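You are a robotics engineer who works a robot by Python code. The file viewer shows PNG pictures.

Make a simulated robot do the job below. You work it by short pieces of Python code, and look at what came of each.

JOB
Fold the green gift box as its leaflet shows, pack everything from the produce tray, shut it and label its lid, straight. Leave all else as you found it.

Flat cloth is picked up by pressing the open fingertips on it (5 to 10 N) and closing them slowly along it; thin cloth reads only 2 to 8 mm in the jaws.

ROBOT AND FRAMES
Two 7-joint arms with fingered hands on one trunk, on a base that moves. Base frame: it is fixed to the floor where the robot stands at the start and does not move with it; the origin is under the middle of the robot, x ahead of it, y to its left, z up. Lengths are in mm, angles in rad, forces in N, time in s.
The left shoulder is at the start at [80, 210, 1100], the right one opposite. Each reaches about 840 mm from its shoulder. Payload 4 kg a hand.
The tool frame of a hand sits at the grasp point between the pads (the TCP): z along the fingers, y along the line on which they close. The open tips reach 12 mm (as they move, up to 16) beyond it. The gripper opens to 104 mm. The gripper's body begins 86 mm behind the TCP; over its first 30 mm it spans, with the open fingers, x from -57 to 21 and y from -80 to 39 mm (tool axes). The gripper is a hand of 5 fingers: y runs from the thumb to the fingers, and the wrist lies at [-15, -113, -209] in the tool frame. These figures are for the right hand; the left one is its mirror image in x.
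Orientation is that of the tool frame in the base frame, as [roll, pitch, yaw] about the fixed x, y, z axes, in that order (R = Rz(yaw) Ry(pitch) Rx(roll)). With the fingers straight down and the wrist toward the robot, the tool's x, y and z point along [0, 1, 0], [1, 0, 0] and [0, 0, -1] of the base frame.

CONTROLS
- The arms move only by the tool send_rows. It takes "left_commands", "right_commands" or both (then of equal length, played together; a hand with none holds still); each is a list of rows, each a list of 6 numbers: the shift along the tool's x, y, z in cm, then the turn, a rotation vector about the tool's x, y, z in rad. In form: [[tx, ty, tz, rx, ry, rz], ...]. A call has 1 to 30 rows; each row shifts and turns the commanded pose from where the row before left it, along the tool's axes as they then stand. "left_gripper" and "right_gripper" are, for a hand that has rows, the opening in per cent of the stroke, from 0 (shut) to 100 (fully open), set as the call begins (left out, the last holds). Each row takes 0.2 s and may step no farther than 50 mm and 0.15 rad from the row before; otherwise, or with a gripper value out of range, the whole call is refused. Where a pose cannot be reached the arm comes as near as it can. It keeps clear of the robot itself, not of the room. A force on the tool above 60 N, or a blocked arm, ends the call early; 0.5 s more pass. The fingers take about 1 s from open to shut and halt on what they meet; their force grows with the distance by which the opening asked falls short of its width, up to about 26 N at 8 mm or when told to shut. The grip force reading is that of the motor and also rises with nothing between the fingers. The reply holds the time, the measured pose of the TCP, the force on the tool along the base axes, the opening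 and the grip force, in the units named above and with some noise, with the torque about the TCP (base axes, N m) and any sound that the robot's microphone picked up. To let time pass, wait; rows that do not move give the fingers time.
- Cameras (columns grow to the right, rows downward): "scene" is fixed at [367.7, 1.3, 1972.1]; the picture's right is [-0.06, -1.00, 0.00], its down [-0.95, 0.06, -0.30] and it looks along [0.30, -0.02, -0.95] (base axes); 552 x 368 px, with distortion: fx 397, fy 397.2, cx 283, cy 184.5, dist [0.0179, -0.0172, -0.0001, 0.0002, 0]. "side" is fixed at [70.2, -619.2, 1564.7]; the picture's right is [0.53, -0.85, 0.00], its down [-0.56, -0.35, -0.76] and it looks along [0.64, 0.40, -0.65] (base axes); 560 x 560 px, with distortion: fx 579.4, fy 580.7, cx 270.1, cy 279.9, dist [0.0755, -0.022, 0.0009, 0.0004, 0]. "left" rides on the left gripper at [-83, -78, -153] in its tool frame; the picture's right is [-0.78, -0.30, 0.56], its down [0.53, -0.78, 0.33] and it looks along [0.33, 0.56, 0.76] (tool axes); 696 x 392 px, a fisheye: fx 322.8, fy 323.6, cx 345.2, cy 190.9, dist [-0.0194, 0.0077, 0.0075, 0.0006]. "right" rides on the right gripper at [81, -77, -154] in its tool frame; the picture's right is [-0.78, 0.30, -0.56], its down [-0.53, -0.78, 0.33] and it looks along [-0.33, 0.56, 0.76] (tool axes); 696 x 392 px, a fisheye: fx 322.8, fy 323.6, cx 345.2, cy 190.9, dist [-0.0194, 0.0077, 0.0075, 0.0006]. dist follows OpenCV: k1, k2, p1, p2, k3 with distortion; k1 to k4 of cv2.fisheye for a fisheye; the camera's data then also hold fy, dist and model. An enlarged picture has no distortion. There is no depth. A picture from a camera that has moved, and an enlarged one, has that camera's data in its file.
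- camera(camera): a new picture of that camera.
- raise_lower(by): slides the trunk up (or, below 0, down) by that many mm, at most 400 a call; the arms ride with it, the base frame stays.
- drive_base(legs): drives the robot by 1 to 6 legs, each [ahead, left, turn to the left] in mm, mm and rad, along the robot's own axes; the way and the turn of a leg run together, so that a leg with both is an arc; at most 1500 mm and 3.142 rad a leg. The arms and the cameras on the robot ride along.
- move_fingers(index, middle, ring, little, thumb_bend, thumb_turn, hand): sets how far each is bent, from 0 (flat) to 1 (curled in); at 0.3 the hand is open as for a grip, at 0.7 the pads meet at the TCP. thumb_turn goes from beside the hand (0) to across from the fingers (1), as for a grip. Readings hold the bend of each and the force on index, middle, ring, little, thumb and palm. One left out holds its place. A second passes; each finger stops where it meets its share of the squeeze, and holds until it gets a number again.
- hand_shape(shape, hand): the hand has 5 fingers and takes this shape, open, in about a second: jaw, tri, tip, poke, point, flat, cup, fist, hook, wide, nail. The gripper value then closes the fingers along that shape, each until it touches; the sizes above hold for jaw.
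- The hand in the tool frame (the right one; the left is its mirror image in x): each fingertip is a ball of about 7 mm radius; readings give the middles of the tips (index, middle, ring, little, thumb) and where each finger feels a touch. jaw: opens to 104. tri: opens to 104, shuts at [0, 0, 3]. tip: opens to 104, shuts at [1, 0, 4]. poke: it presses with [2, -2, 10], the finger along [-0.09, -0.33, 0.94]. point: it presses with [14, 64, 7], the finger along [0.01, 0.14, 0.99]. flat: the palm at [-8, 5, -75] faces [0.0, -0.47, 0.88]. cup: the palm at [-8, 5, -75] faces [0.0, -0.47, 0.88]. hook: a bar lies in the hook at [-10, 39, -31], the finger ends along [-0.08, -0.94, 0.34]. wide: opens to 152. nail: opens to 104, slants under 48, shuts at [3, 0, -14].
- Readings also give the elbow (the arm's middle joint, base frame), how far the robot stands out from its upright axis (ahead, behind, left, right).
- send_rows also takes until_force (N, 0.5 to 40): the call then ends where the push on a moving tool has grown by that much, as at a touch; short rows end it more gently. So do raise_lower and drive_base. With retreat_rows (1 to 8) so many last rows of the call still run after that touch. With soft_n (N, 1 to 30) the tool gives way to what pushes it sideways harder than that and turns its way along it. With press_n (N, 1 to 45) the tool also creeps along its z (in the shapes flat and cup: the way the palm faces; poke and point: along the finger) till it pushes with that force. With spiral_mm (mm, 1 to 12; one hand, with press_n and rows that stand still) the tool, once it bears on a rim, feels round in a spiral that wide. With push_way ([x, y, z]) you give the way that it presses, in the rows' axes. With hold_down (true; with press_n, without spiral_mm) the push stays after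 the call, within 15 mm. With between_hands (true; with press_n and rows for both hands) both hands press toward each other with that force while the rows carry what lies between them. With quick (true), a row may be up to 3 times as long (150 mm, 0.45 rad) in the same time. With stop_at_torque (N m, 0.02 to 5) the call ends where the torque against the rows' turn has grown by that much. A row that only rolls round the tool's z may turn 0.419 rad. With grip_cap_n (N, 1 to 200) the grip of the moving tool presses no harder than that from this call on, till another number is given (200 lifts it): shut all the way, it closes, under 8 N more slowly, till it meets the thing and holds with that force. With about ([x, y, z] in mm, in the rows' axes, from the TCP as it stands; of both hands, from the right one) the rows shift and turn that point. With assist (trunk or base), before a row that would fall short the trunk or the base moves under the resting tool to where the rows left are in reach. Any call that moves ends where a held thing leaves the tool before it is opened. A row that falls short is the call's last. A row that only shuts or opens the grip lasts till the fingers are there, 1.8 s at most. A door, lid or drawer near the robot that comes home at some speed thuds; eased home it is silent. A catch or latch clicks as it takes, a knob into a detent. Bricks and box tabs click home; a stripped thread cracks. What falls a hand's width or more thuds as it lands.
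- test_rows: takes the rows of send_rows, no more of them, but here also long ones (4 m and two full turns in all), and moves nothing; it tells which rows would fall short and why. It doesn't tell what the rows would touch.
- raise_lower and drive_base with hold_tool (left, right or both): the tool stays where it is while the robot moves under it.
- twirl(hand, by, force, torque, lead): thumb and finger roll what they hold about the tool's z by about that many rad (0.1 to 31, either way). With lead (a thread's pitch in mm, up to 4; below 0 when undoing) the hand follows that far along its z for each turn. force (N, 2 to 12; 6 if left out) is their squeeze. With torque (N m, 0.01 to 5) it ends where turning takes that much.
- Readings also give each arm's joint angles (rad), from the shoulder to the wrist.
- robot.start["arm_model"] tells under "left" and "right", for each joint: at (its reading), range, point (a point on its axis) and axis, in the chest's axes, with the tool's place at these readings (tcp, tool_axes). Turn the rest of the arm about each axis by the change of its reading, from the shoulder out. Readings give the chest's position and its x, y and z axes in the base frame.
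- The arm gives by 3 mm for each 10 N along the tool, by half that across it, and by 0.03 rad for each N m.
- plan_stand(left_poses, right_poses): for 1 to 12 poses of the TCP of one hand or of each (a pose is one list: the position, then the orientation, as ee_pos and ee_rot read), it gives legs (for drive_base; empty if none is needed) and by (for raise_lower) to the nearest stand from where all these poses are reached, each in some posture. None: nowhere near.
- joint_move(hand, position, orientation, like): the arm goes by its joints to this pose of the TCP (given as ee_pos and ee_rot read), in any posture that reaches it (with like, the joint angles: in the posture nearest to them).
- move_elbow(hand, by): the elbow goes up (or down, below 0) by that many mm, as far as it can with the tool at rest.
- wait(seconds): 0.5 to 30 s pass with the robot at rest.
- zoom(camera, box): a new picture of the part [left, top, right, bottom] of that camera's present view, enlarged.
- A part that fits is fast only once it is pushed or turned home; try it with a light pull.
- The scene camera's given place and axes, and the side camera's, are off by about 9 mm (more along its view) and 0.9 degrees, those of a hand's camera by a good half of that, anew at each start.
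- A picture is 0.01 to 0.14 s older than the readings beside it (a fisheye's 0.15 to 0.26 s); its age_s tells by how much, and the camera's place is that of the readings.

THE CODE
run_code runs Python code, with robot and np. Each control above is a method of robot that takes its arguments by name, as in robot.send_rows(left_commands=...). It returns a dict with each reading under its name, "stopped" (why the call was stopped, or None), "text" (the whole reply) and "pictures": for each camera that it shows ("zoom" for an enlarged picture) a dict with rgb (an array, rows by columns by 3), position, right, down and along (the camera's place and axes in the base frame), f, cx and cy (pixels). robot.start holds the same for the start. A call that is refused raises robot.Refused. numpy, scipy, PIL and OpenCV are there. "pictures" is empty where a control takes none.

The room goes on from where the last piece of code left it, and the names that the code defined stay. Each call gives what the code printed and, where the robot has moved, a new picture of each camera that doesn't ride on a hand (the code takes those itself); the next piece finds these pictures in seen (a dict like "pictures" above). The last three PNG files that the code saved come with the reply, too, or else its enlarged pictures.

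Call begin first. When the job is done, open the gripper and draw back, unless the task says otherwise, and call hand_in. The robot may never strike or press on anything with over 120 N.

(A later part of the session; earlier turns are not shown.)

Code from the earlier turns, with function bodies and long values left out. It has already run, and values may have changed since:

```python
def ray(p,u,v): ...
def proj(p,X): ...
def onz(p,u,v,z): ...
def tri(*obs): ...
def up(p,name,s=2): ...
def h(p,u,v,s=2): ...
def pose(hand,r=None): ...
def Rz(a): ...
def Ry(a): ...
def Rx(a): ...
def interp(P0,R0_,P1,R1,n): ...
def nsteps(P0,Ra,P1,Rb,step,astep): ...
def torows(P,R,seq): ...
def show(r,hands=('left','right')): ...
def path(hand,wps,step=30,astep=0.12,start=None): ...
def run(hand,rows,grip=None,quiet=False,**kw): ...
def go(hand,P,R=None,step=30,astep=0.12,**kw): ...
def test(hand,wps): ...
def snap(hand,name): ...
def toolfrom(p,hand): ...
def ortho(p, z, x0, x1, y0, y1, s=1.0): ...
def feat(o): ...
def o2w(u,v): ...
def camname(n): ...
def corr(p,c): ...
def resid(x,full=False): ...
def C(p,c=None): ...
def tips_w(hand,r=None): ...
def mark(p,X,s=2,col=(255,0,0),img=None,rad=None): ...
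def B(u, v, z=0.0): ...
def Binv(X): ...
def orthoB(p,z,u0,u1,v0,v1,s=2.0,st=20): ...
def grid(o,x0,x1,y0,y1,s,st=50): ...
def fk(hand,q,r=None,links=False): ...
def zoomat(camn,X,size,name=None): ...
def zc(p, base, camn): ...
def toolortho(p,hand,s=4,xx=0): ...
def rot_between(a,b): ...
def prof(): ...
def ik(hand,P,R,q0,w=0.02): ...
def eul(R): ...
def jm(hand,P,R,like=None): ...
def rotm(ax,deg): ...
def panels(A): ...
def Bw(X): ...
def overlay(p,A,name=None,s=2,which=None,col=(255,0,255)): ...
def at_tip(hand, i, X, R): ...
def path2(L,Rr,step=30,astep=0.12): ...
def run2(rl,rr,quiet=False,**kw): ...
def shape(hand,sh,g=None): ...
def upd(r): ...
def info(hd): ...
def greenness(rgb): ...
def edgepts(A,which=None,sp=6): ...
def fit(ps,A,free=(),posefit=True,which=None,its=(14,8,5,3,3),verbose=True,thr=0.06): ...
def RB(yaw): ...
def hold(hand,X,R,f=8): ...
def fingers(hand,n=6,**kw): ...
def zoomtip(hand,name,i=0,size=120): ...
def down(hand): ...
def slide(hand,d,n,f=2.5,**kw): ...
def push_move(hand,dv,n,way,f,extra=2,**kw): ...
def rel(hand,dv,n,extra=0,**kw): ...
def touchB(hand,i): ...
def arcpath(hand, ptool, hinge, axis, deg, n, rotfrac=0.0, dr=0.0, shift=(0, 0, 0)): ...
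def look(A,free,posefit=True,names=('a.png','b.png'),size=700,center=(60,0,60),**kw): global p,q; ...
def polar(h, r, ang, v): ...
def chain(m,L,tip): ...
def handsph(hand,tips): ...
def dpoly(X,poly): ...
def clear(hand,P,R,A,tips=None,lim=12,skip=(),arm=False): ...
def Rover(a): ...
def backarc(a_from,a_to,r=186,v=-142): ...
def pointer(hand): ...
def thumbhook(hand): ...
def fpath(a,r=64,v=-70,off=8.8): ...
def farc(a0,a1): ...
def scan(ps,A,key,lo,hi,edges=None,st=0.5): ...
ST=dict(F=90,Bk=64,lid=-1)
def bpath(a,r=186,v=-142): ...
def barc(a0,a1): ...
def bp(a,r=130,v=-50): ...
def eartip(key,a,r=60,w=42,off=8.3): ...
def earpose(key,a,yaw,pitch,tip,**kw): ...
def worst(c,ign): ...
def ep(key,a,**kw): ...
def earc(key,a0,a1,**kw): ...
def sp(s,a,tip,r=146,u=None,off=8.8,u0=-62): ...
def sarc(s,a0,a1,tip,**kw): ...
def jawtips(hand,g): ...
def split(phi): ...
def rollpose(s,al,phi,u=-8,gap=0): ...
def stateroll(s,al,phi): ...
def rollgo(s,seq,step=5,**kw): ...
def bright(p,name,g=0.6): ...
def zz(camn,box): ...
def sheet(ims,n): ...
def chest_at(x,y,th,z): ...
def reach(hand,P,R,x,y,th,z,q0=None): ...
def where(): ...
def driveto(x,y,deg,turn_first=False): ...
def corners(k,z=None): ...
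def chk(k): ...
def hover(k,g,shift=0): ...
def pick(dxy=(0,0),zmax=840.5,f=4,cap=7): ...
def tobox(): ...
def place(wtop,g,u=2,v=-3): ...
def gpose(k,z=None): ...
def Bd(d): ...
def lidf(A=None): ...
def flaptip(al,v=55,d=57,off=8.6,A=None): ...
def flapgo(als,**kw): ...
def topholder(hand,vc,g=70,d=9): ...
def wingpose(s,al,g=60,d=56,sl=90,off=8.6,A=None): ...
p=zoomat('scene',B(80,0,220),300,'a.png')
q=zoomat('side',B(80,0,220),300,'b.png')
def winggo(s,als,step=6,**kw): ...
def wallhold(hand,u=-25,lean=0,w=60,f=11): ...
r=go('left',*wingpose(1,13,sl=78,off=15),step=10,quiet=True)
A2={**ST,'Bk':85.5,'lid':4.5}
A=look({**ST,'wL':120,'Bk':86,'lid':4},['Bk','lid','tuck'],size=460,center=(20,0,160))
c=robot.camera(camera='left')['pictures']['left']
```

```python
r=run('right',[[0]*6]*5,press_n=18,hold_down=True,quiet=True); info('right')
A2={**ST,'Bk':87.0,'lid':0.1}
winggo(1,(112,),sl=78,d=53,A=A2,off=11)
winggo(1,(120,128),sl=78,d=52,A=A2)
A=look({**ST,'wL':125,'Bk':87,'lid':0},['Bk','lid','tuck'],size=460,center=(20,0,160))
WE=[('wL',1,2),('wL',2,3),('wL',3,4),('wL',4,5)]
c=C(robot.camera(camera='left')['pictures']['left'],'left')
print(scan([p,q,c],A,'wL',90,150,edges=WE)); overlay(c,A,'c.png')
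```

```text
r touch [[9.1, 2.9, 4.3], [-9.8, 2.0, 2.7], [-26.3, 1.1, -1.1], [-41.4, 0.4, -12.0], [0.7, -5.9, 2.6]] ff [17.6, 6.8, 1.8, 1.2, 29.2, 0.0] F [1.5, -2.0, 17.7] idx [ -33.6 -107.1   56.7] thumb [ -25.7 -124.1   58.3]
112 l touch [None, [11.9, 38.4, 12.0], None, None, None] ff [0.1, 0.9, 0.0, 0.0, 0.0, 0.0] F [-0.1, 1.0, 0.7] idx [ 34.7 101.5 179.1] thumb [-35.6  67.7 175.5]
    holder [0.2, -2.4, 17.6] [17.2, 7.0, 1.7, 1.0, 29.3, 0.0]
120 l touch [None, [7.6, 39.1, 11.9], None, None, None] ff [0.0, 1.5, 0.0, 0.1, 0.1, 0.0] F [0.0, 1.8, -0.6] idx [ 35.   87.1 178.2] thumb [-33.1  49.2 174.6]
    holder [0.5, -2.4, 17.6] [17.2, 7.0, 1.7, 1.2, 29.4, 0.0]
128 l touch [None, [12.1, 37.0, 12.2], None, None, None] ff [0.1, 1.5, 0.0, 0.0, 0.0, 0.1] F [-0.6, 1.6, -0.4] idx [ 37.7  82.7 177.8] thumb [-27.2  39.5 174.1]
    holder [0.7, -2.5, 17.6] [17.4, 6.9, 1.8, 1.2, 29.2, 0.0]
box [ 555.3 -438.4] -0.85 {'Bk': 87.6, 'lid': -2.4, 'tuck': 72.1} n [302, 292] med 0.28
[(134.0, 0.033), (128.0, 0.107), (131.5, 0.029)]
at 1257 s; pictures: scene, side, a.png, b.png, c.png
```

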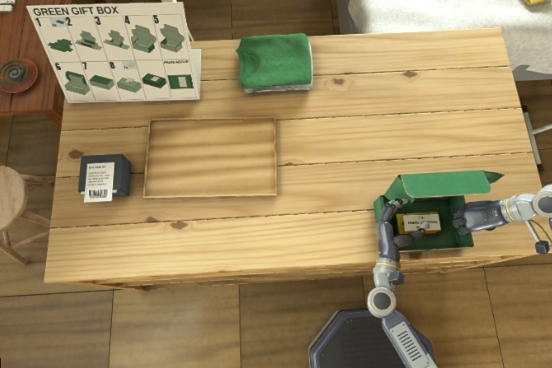

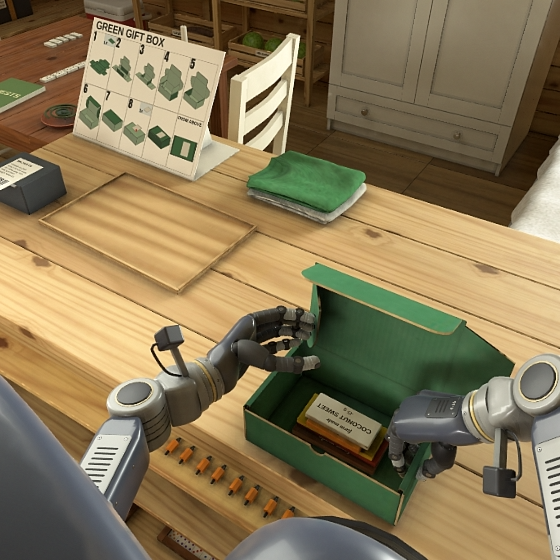

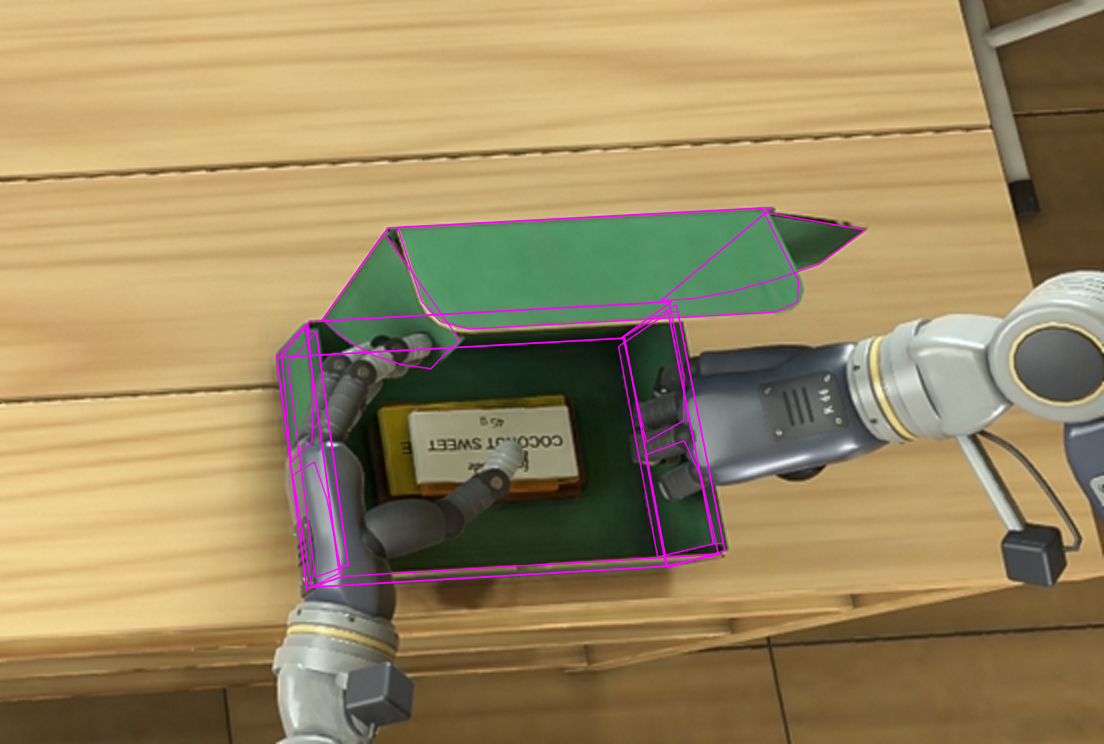

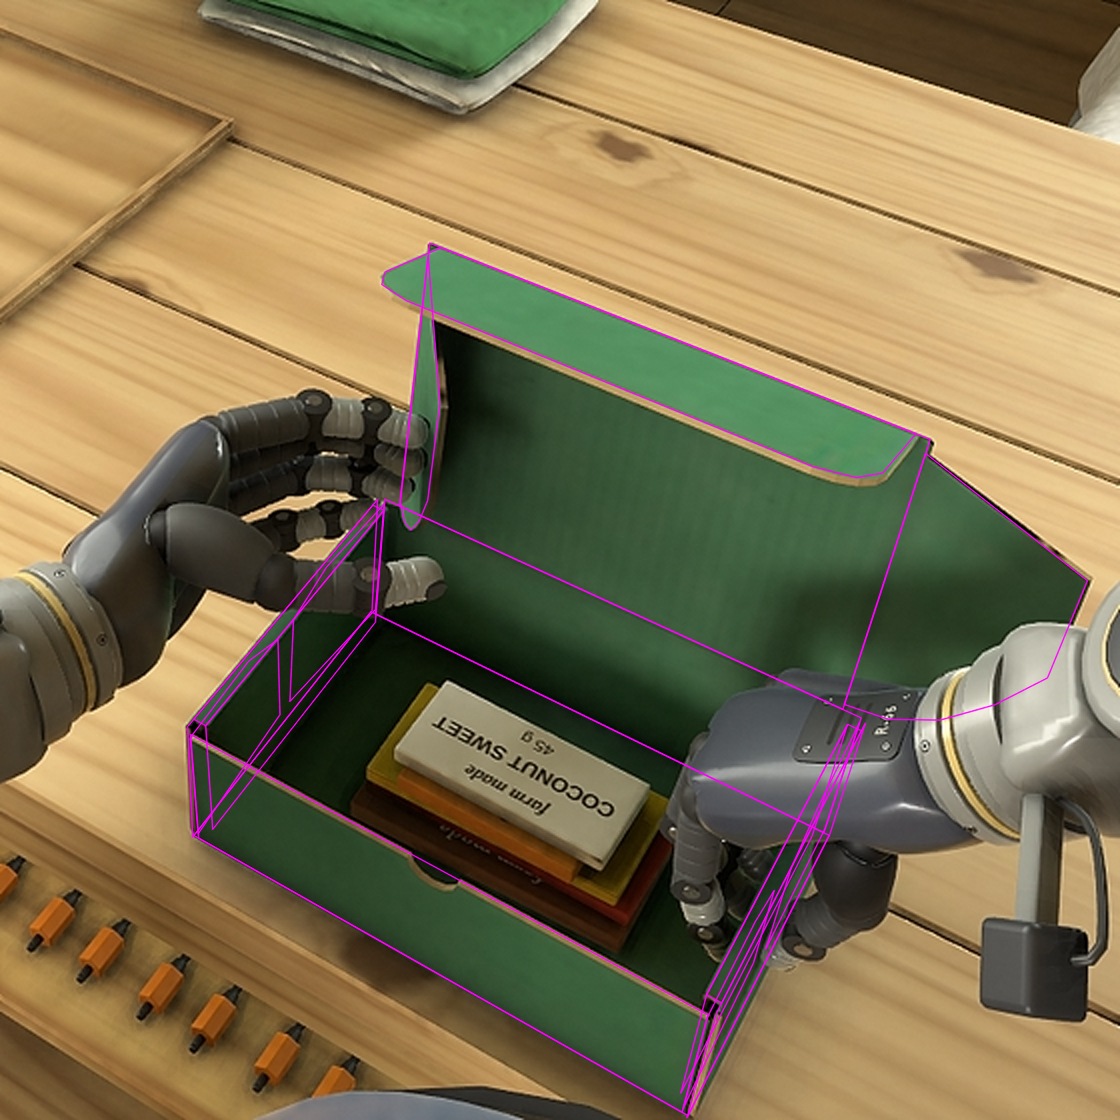

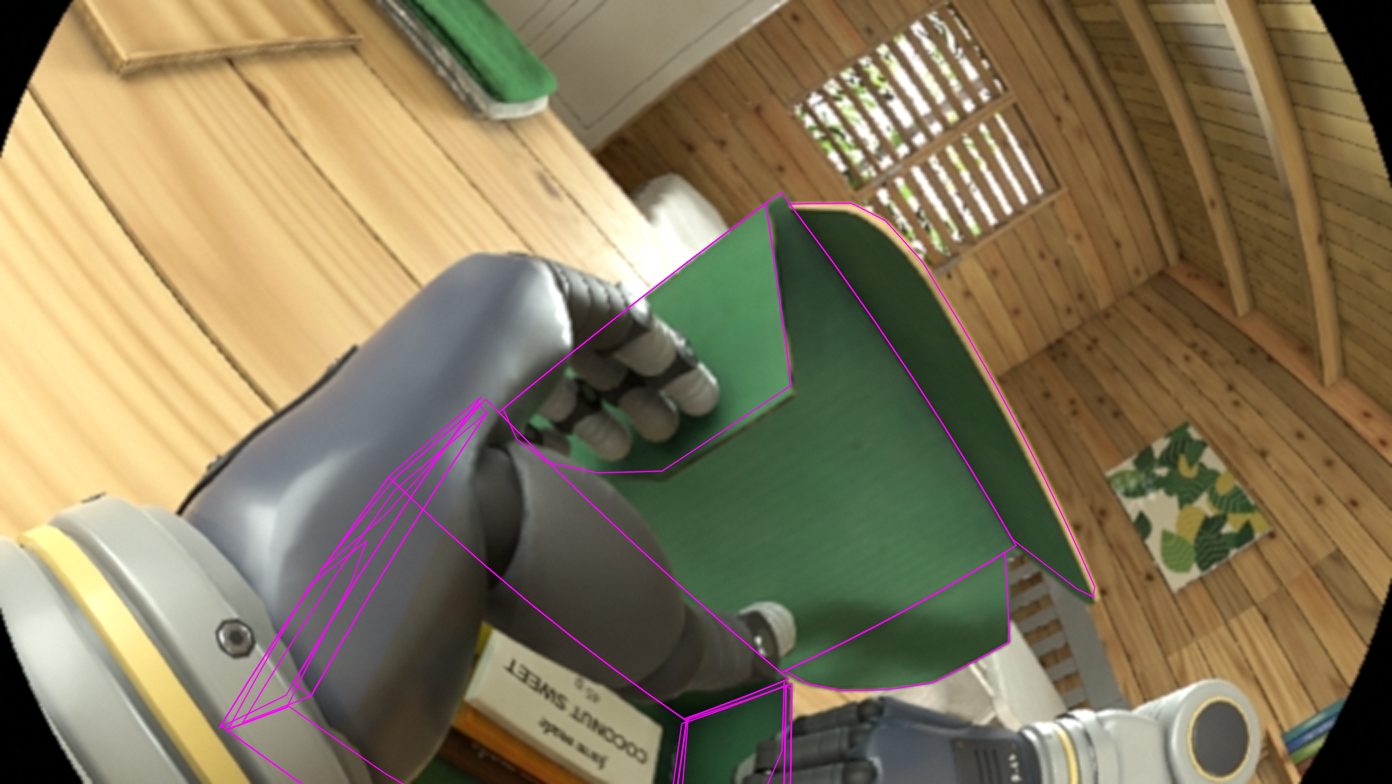

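```python
winggo(1,(112,96,80),sl=78,d=53,A=A2)
P,R=pose('left'); r=go('left',P+Bd([0,50,0]),R,step=10,quiet=True)
A=look({**ST,'wL':90,'Bk':87,'lid':-1},['Bk','lid','tuck'],size=460,center=(20,0,160))
c=C(robot.camera(camera='left')['pictures']['left'],'left')
print(scan([p,q,c],A,'wL',70,120,edges=WE+[('wL',5,6)])); overlay(c,A,'c.png')
```

```text
112 l touch [None, [9.2, 37.8, 11.6], None, None, None] ff [0.0, 1.0, 0.0, 0.1, 0.0, 0.0] F [-1.4, 0.0, -0.6] idx [ 34.8  95.6 177. ] thumb [-35.7  62.4 173.6]
    holder [1.1, -1.3, 17.4] [17.1, 6.8, 1.8, 1.0, 29.1, 0.1]
96 l touch None ff [0.0, 0.2, 0.0, 0.0, 0.0, 0.0] F [0.2, 0.9, -0.8] idx [ 31.4 110.8 177.9] thumb [-43.   87.4 174.3]
    holder [1.6, -1.2, 17.4] [17.3, 6.9, 1.8, 1.1, 29.1, 0.0]
80 l touch None ff [0.1, 0.0, 0.0, 0.0, 0.1, 0.0] F [0.8, -0.3, 0.0] idx [ 33.4 126.7 179.1] thumb [-43.5 114.1 175.8]
    holder [0.5, -2.2, 17.8] [17.1, 6.9, 1.8, 1.2, 29.2, 0.1]
box [ 555.3 -438.3] -0.91 {'Bk': 87.4, 'lid': -0.9, 'tuck': 72.0} n [357, 296] med 0.34
[(92.5, 0.057), (89.5, 0.049), (91.0, 0.023)]
at 1264 s; pictures: scene, side, a.png, b.png, c.png
```

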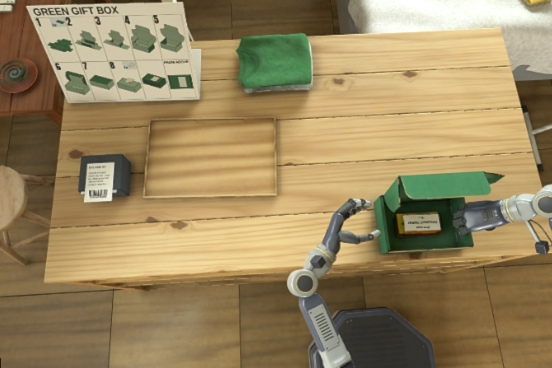

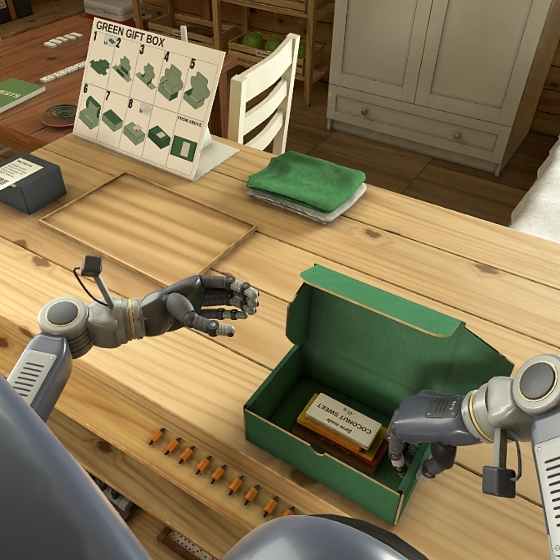

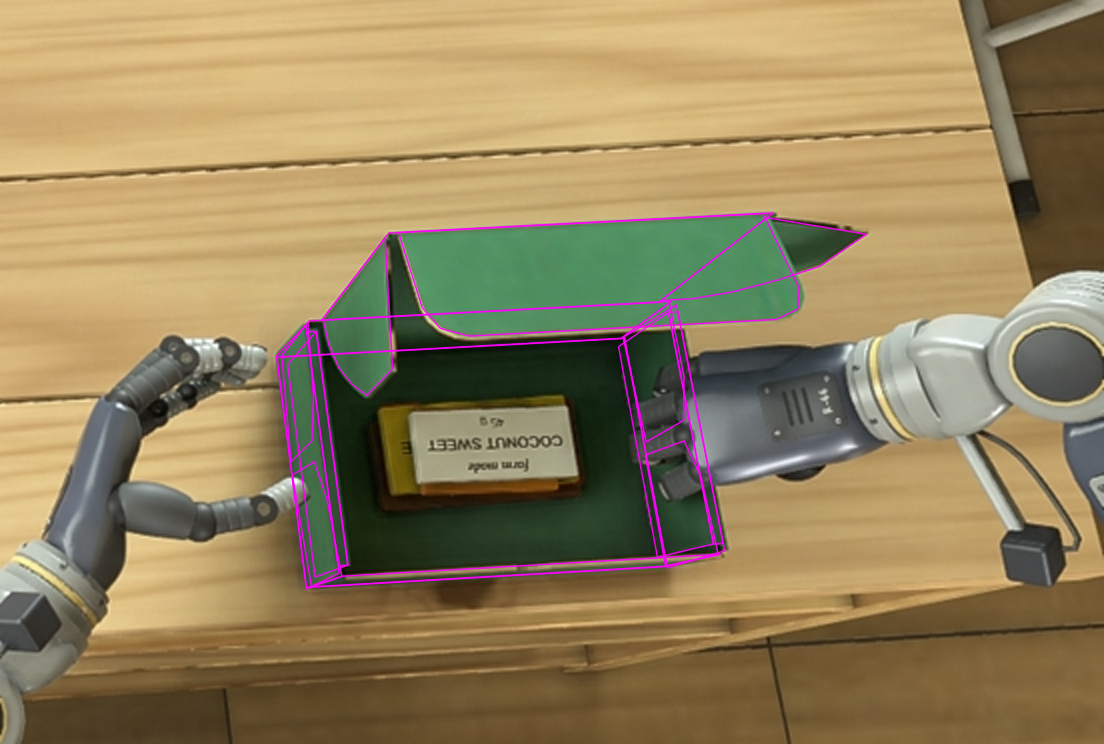

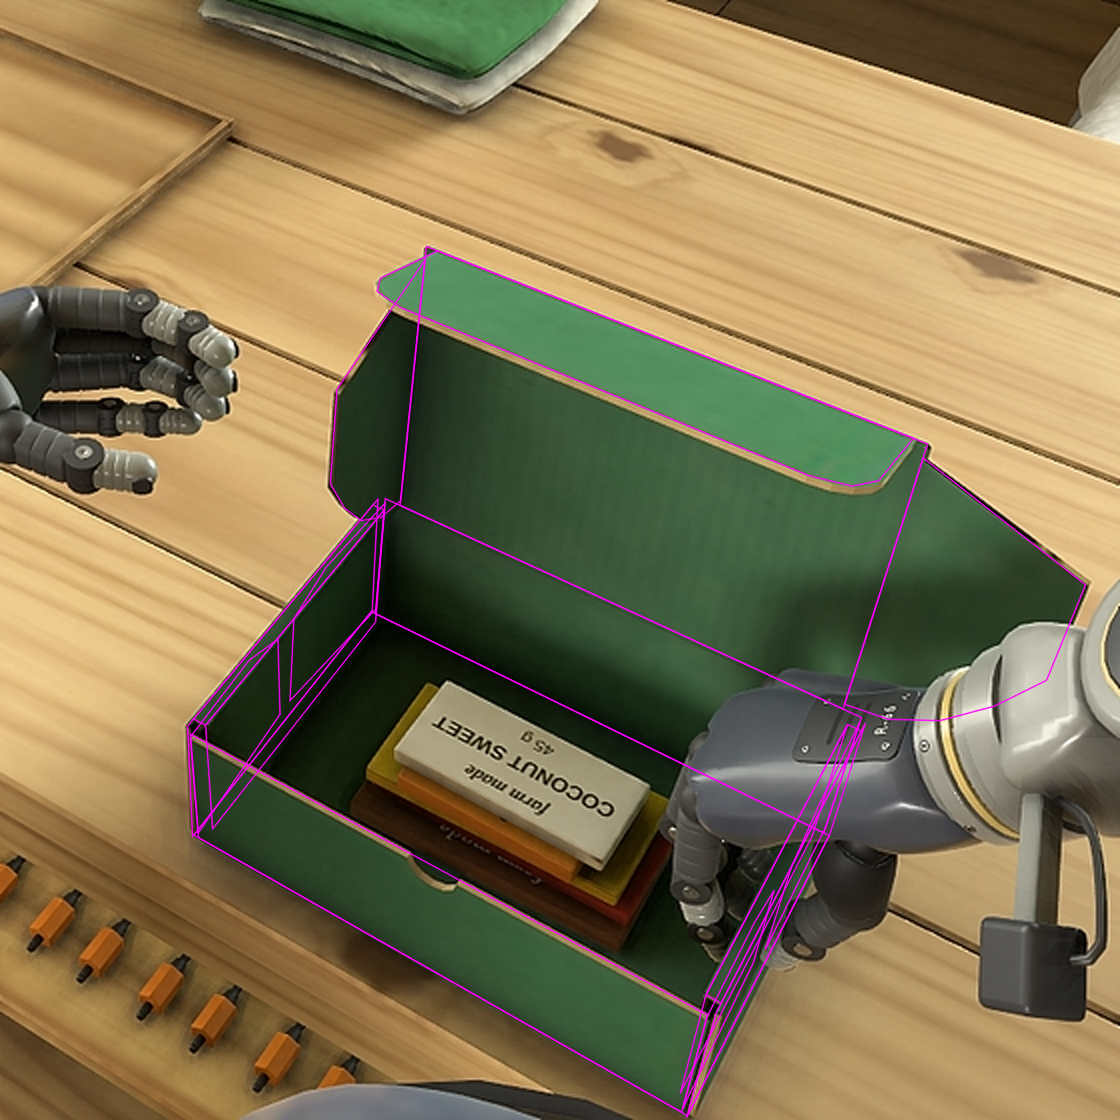

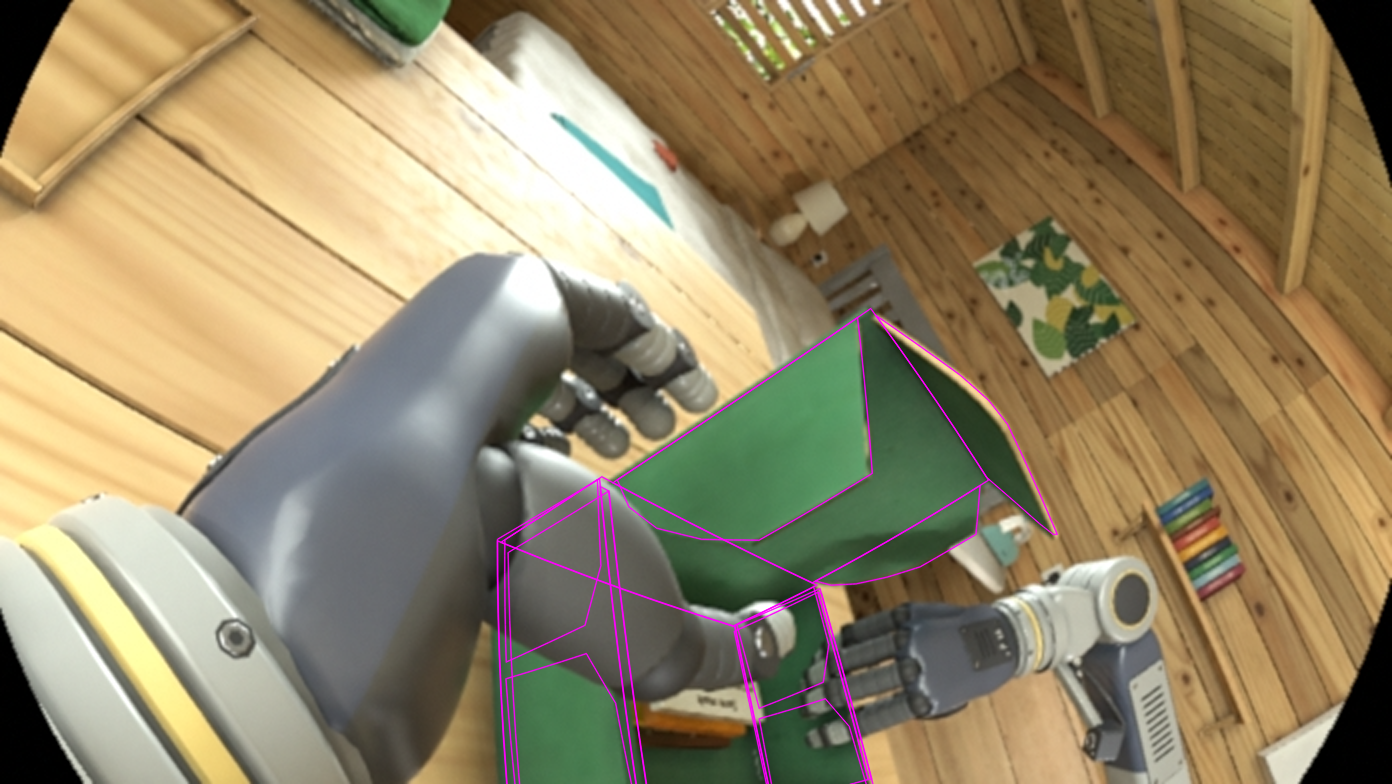

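```python
ST.update({k:float(A[k]) for k in ('Bk','lid','tuck')}); ST['wL']=90.5
P,R=pose('right'); r=rel('right',[0,0,3],2,extra=1); r=run('right',[[0]*6]*4,grip=28,quiet=True); info('right')
P,R=pose('right'); r=go('right',P+[-15,0,55],R,step=10,quiet=True); r=go('right',B(-50,-260,170),R,quiet=True)
Rl=RB(-90)@Ry(25)
for w in (60,120): print(clear('left',B(-45,115,w),Rl,{**ST,'lid':7},tips=jawtips('left',28),lim=20,arm=True,skip=('eFL','eBL','sL','iL','rL')))
r=go('left',B(-60,215,170),Rl,quiet=True,grip=28); r=go('left',B(-55,115,120),Rl,quiet=True)
wallhold('left',u=-45,lean=25,w=62,f=17)
r=go('right',*wingpose(-1,0,sl=78,off=18,d=100),quiet=True,grip=60); 
A=look(ST,['Bk','lid','tuck','wR'],size=460,center=(20,0,160))
```

```text
r touch None ff [0.0, 0.0, 0.1, 0.2, 0.0, 0.0] F [-1.0, 0.7, -1.1] idx [-30.5 -93.7  55.4] thumb [ -21.7 -137.    58.2]
{'index1-F': 4, 'index2-F': 4, 'index3-F': 14}
{'little3-wL': 14}
None
l touch None ff [0.1, 0.0, 0.0, 0.0, 0.0, 0.0] F [0.0, 0.4, -0.3] idx [-47.4  93.6  56.1] thumb [-42.8 137.   59.7]
2.8 [0.47, -0.99, 0.69]
l touch [[-9.4, 2.9, 4.5], [9.8, 3.0, 4.2], [26.6, 2.2, 0.2], None, [-1.4, -6.6, 2.6]] ff [16.3, 6.4, 4.2, 0.0, 25.5, 0.0] F [0.9, -1.8, 1.7] idx [-50.4 107.6  55.3] thumb [-43.9 125.8  59.4]
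l touch [[-9.2, 3.3, 4.1], [9.7, 3.1, 3.0], [26.4, 2.5, 0.5], None, [-1.0, -7.0, 1.2]] ff [16.5, 7.5, 4.5, 0.1, 28.6, 0.0] F [0.7, 0.6, 16.5] idx [-50.6 108.2  54.2] thumb [-44.3 125.6  59.5]
box [ 555.  -437.1] -0.73 {'Bk': 86.2, 'lid': 1.0, 'tuck': 71.4, 'wR': 3.8} n [325, 317] med 0.42
at 1289 s; pictures: scene, side, a.png, b.png
```

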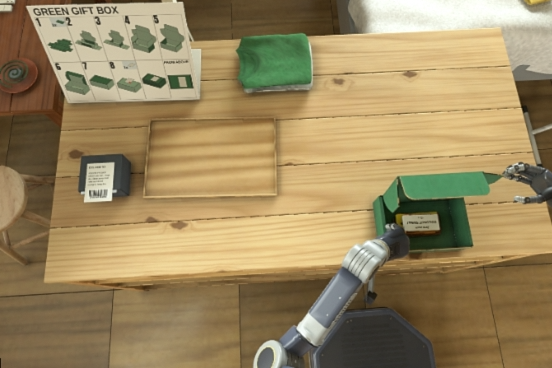

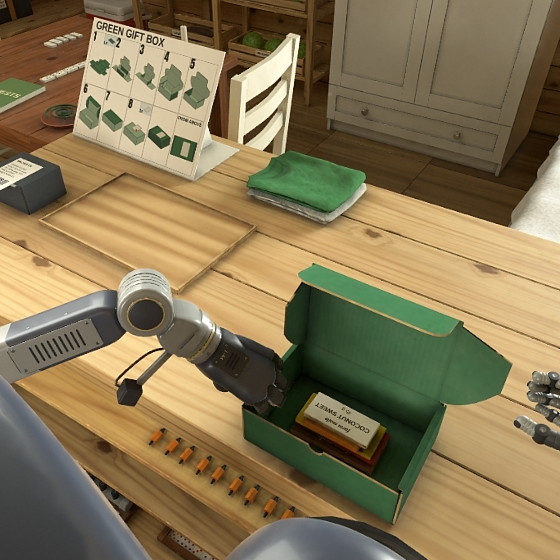

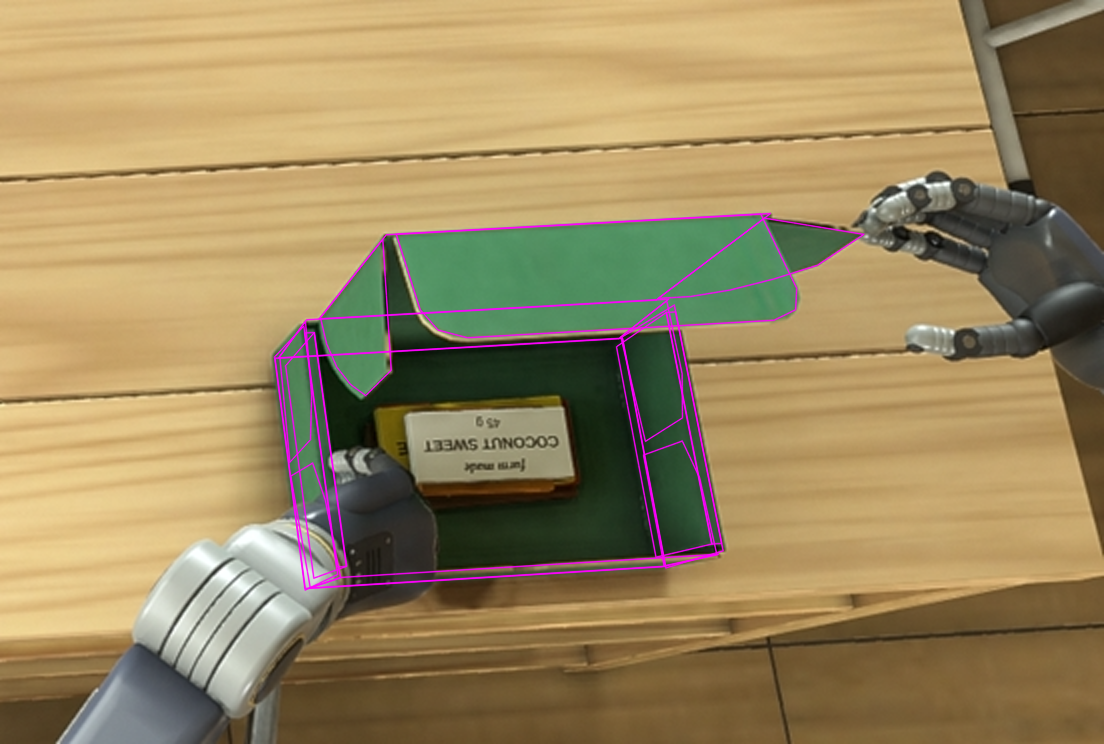

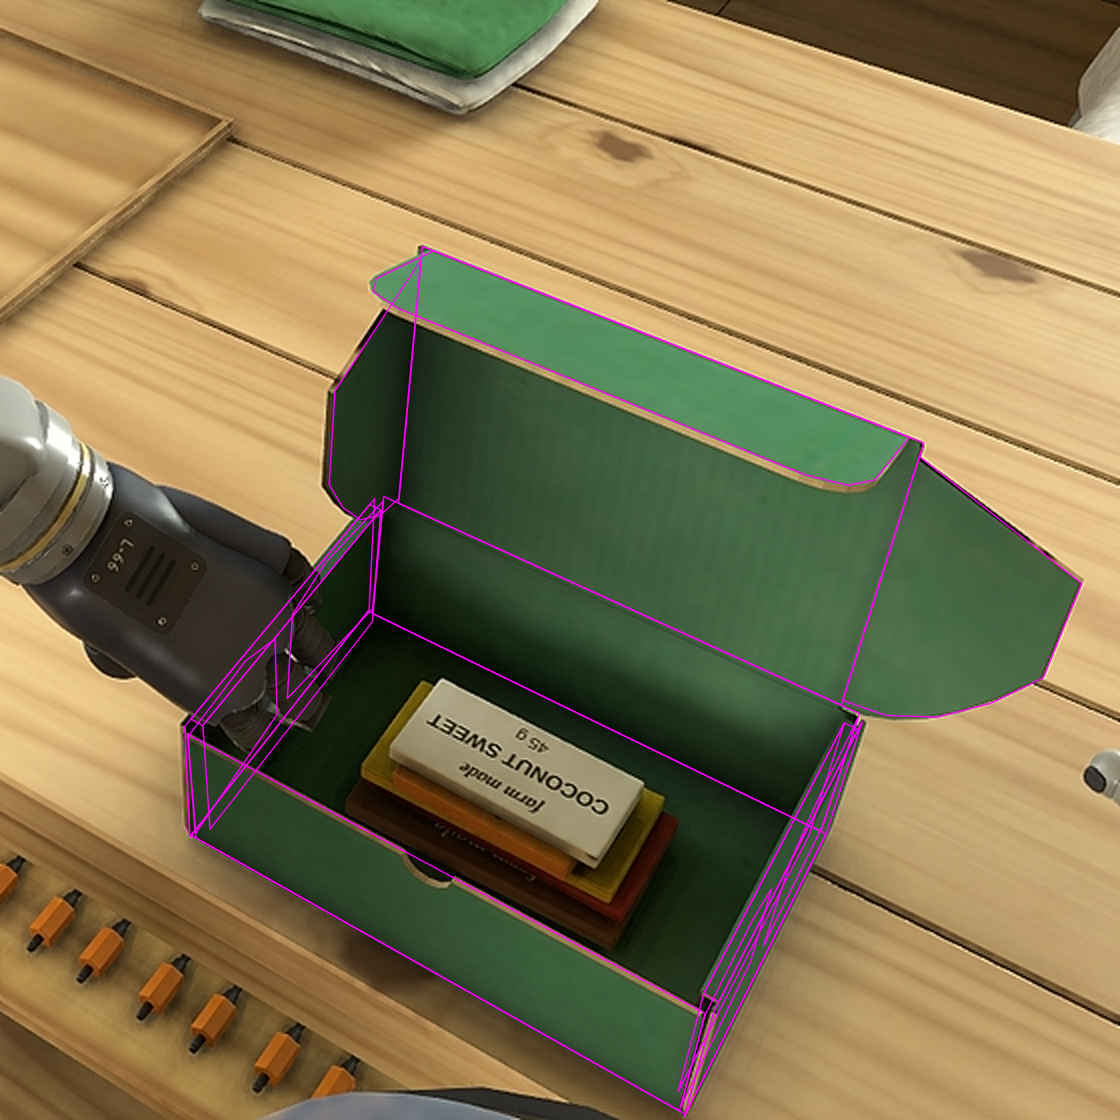

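```python
ST.update({k:float(A[k]) for k in ('Bk','lid','tuck','wR')})
print(robot.test_rows(right_commands=path('right',[wingpose(-1,a,sl=78,d=53) for a in (0,40,85,105,125,132)],200,1))['text'].split('\n')[0])
r=go('right',*wingpose(-1,0,sl=78,off=16),step=10,quiet=True)
winggo(-1,(20,45,65),sl=78,d=57)
A2={**ST,'Bk':86.5,'lid':2}
winggo(-1,(85,100,112),sl=78,d=53,A=A2)
A=look({**ST,'wR':108,'Bk':87,'lid':2},['Bk','lid','tuck'],size=460,center=(20,0,160))
WR=[('wR',1,2),('wR',2,3),('wR',3,4),('wR',4,5),('wR',5,6)]
c=C(robot.camera(camera='right')['pictures']['right'],'right')
print(scan([p,q,c],A,'wR',80,140,edges=WR)); overlay(c,A,'c.png')
```

```text
every row is in reach
20 r touch [None, [-11.3, 33.4, 5.2], [-27.9, 34.2, 1.5], None, None] ff [0.1, 0.5, 0.5, 0.1, 0.1, 0.0] F [1.3, 0.6, -0.6] idx [  74.8 -163.5  175.2] thumb [  -1.9 -164.9  173.2]
    holder [-2.2, 2.0, 16.6] [15.1, 8.9, 2.7, 0.1, 27.8, 0.1]
45 r touch [None, [-11.8, 32.0, 5.2], [-28.9, 33.9, 0.8], None, None] ff [0.1, 0.5, 2.0, 0.0, 0.0, 0.0] F [1.5, -1.0, 0.6] idx [  53.2 -152.7  175.2] thumb [ -23.5 -154.   173.1]
    holder [-3.8, 1.2, 17.7] [14.9, 9.1, 3.0, 0.0, 28.3, 0.0]
65 r touch [None, [-15.3, 37.9, 11.2], [-28.8, 33.7, 3.7], None, None] ff [0.0, 2.4, 1.1, 0.0, 0.0, 0.0] F [1.5, -3.6, -1.4] idx [  35.6 -140.2  176.9] thumb [ -41.1 -138.4  175.6]
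    holder [-3.7, 2.1, 17.1] [14.8, 8.7, 2.6, 0.2, 28.2, 0.1]
85 r touch [None, [-15.5, 36.6, 12.7], None, None, None] ff [0.1, 3.3, 0.0, 0.1, 0.1, 0.0] F [1.3, -2.9, -0.1] idx [  31.2 -121.5  177.2] thumb [ -43.9 -106.5  172.9]
    holder [-3.1, 0.1, 16.8] [15.3, 9.0, 2.7, 0.0, 27.4, 0.0]
100 r touch [[10.0, 41.6, 12.0], None, None, None, None] ff [2.5, 0.0, 0.0, 0.0, 0.0, 0.0] F [-0.3, -3.3, -0.7] idx [  30.5 -105.7  175.3] thumb [-43.4 -80.1 171.5]
    holder [-2.0, 0.3, 16.2] [15.1, 8.9, 2.9, 0.1, 27.6, 0.0]
112 r touch [[9.5, 42.2, 12.0], None, None, None, None] ff [2.2, 0.0, 0.0, 0.0, 0.0, 0.0] F [-0.8, -1.7, 0.5] idx [ 31.8 -95.4 179.2] thumb [-39.2 -62.5 175.2]
    holder [-1.3, 1.1, 15.7] [15.3, 9.1, 2.8, 0.0, 27.2, 0.0]
box [ 552.8 -437.4] -1.93 {'Bk': 89.5, 'lid': 1.0, 'tuck': 69.9} n [288, 282] med 0.42
[(133.0, 0.043), (121.0, 0.072), (127.5, 0.038)]
at 1300 s; pictures: scene, side, a.png, b.png, c.png
```

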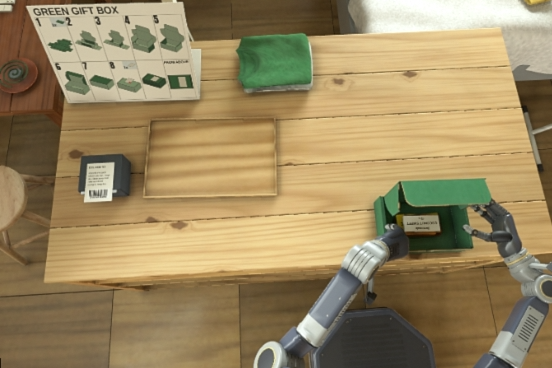

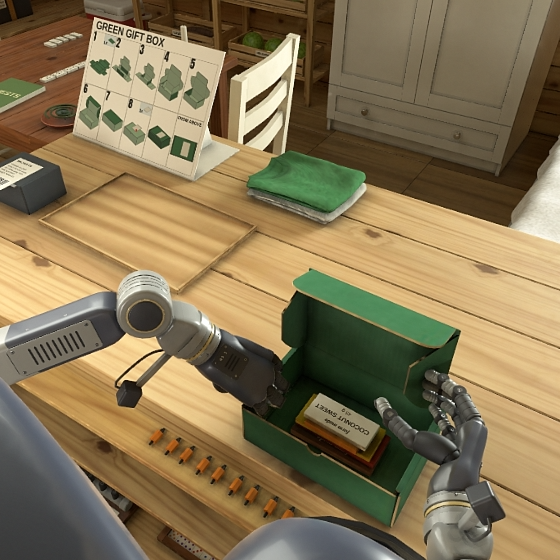

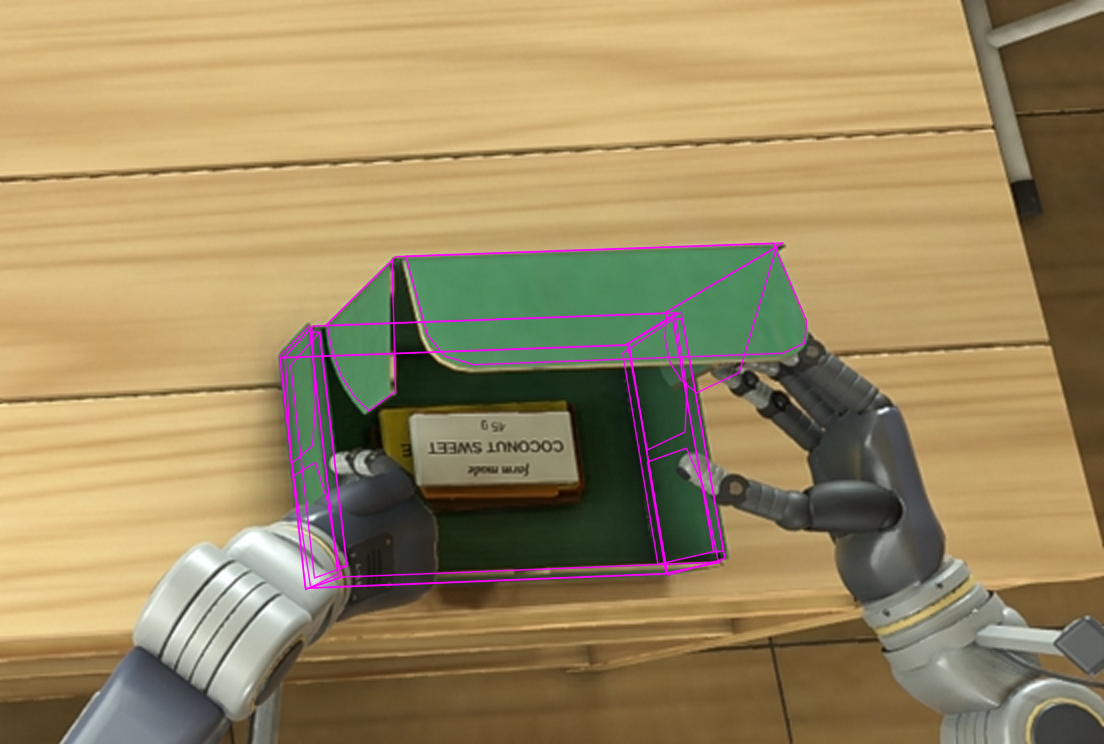

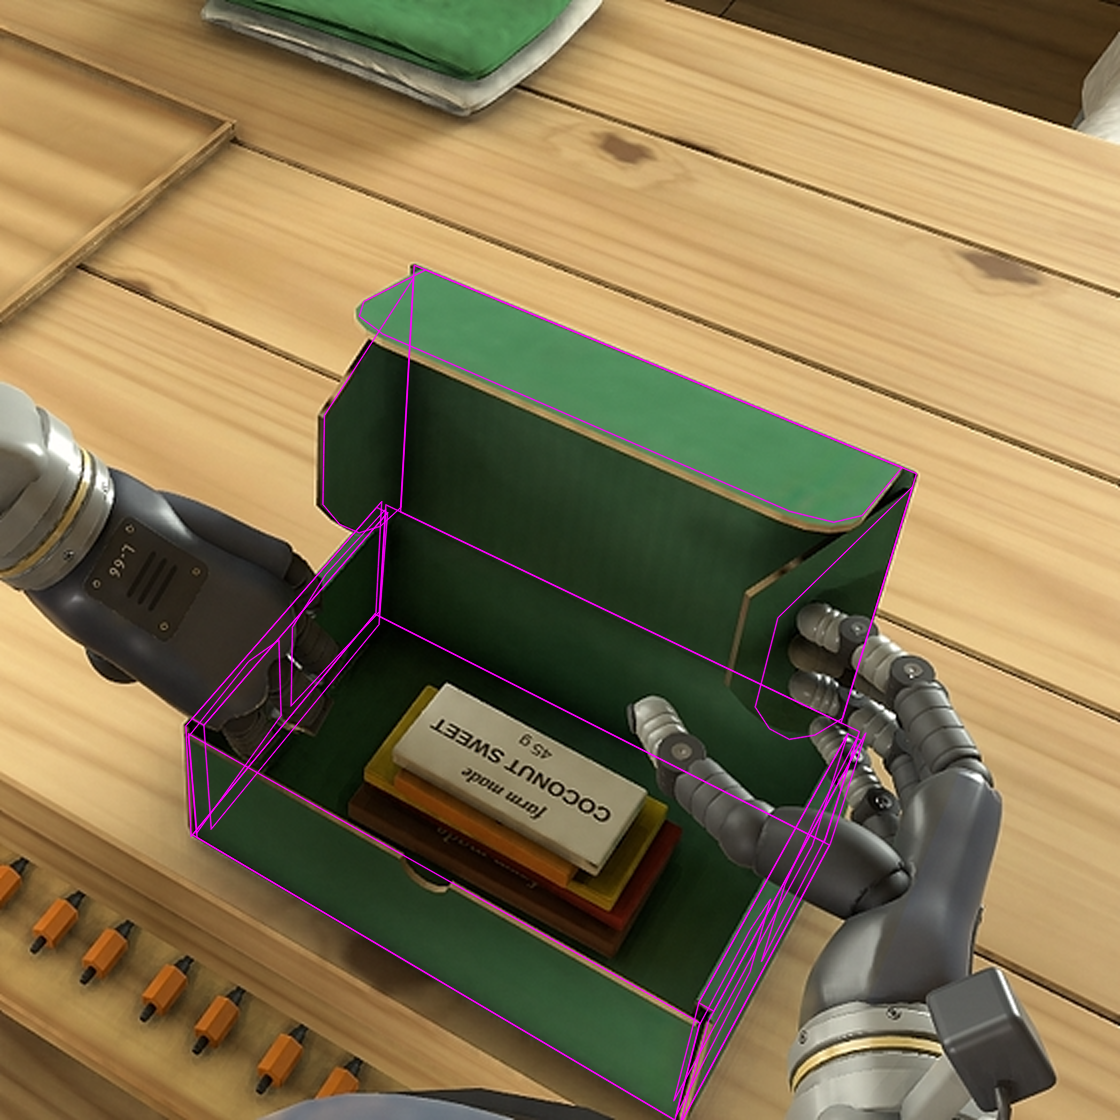

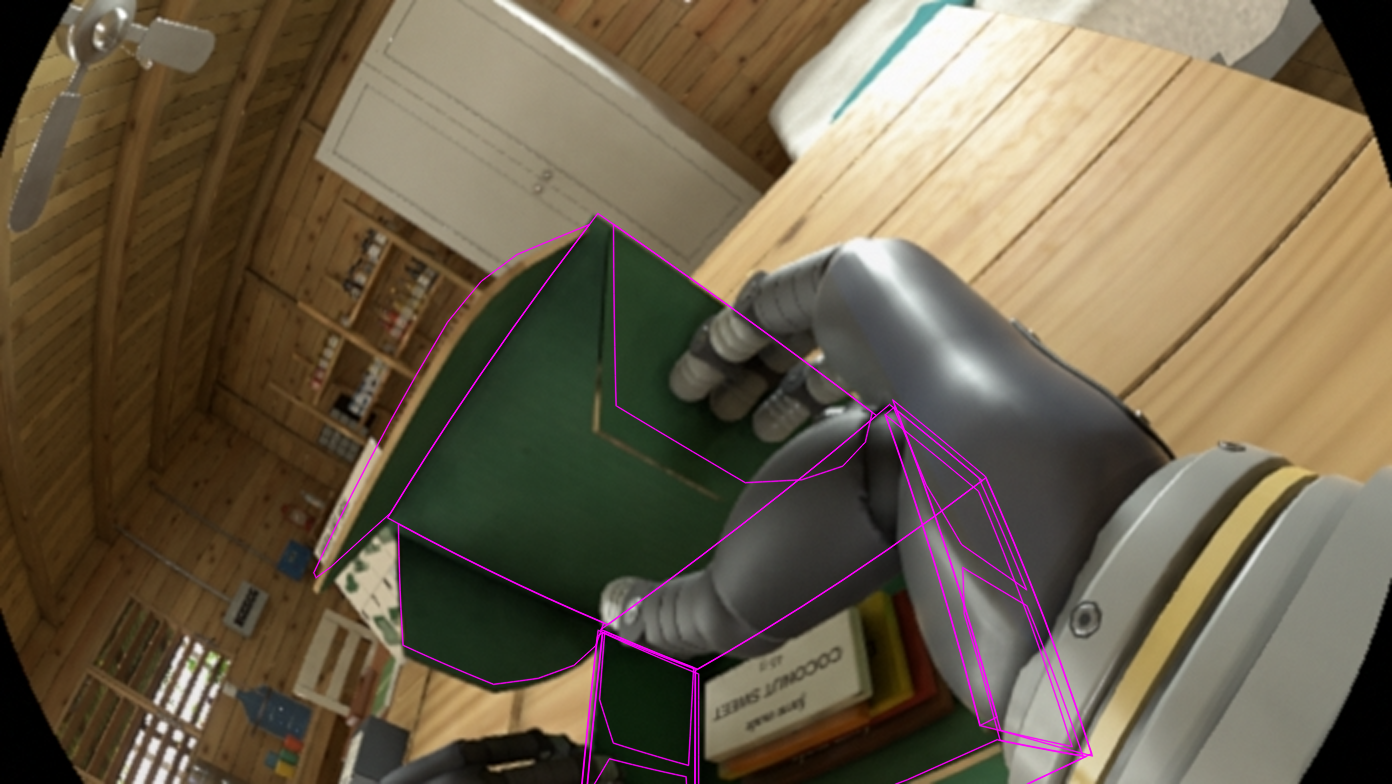

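```python
A2={**ST,'Bk':89,'lid':1}
winggo(-1,(100,85,70),sl=78,d=50,A=A2)
P,R=pose('right'); r=go('right',P+Bd([0,-50,0]),R,step=10,quiet=True)
A=look({**ST,'wR':88,'Bk':88,'lid':1},['Bk','lid','tuck'],size=460,center=(20,0,160))
c=C(robot.camera(camera='right')['pictures']['right'],'right')
print(scan([p,q,c],A,'wR',60,120,edges=WR)); overlay(c,A,'c.png')
```

```text
100 r touch [None, [-7.8, 38.2, 11.9], None, None, None] ff [0.0, 1.1, 0.0, 0.0, 0.0, 0.0] F [0.0, -1.6, 1.0] idx [  26.2 -107.1  174.3] thumb [-46.7 -82.2 168.2]
    holder [-1.3, 0.3, 16.3] [15.4, 9.2, 3.0, 0.1, 27.1, 0.0]
85 r touch None ff [0.0, 0.3, 0.0, 0.1, 0.0, 0.0] F [-1.2, -0.4, 0.0] idx [  28.9 -120.3  173.4] thumb [ -46.7 -104.8  167.9]
    holder [-1.7, -0.4, 17.0] [15.3, 9.1, 2.9, 0.0, 27.0, 0.0]
70 r touch None ff [0.1, 0.0, 0.0, 0.0, 0.1, 0.0] F [-0.2, 0.6, 0.4] idx [  35.1 -133.   175.8] thumb [ -41.8 -127.5  169.6]
    holder [-2.4, 1.1, 16.8] [14.9, 8.9, 2.9, 0.0, 27.8, 0.1]
box [ 552.7 -437.8] -2.04 {'Bk': 89.5, 'lid': 0.9, 'tuck': 70.0} n [305, 329] med 0.3
[(88.0, 0.028), (79.0, 0.13), (81.0, 0.047)]
at 1305 s; pictures: scene, side, a.png, b.png, c.png
```

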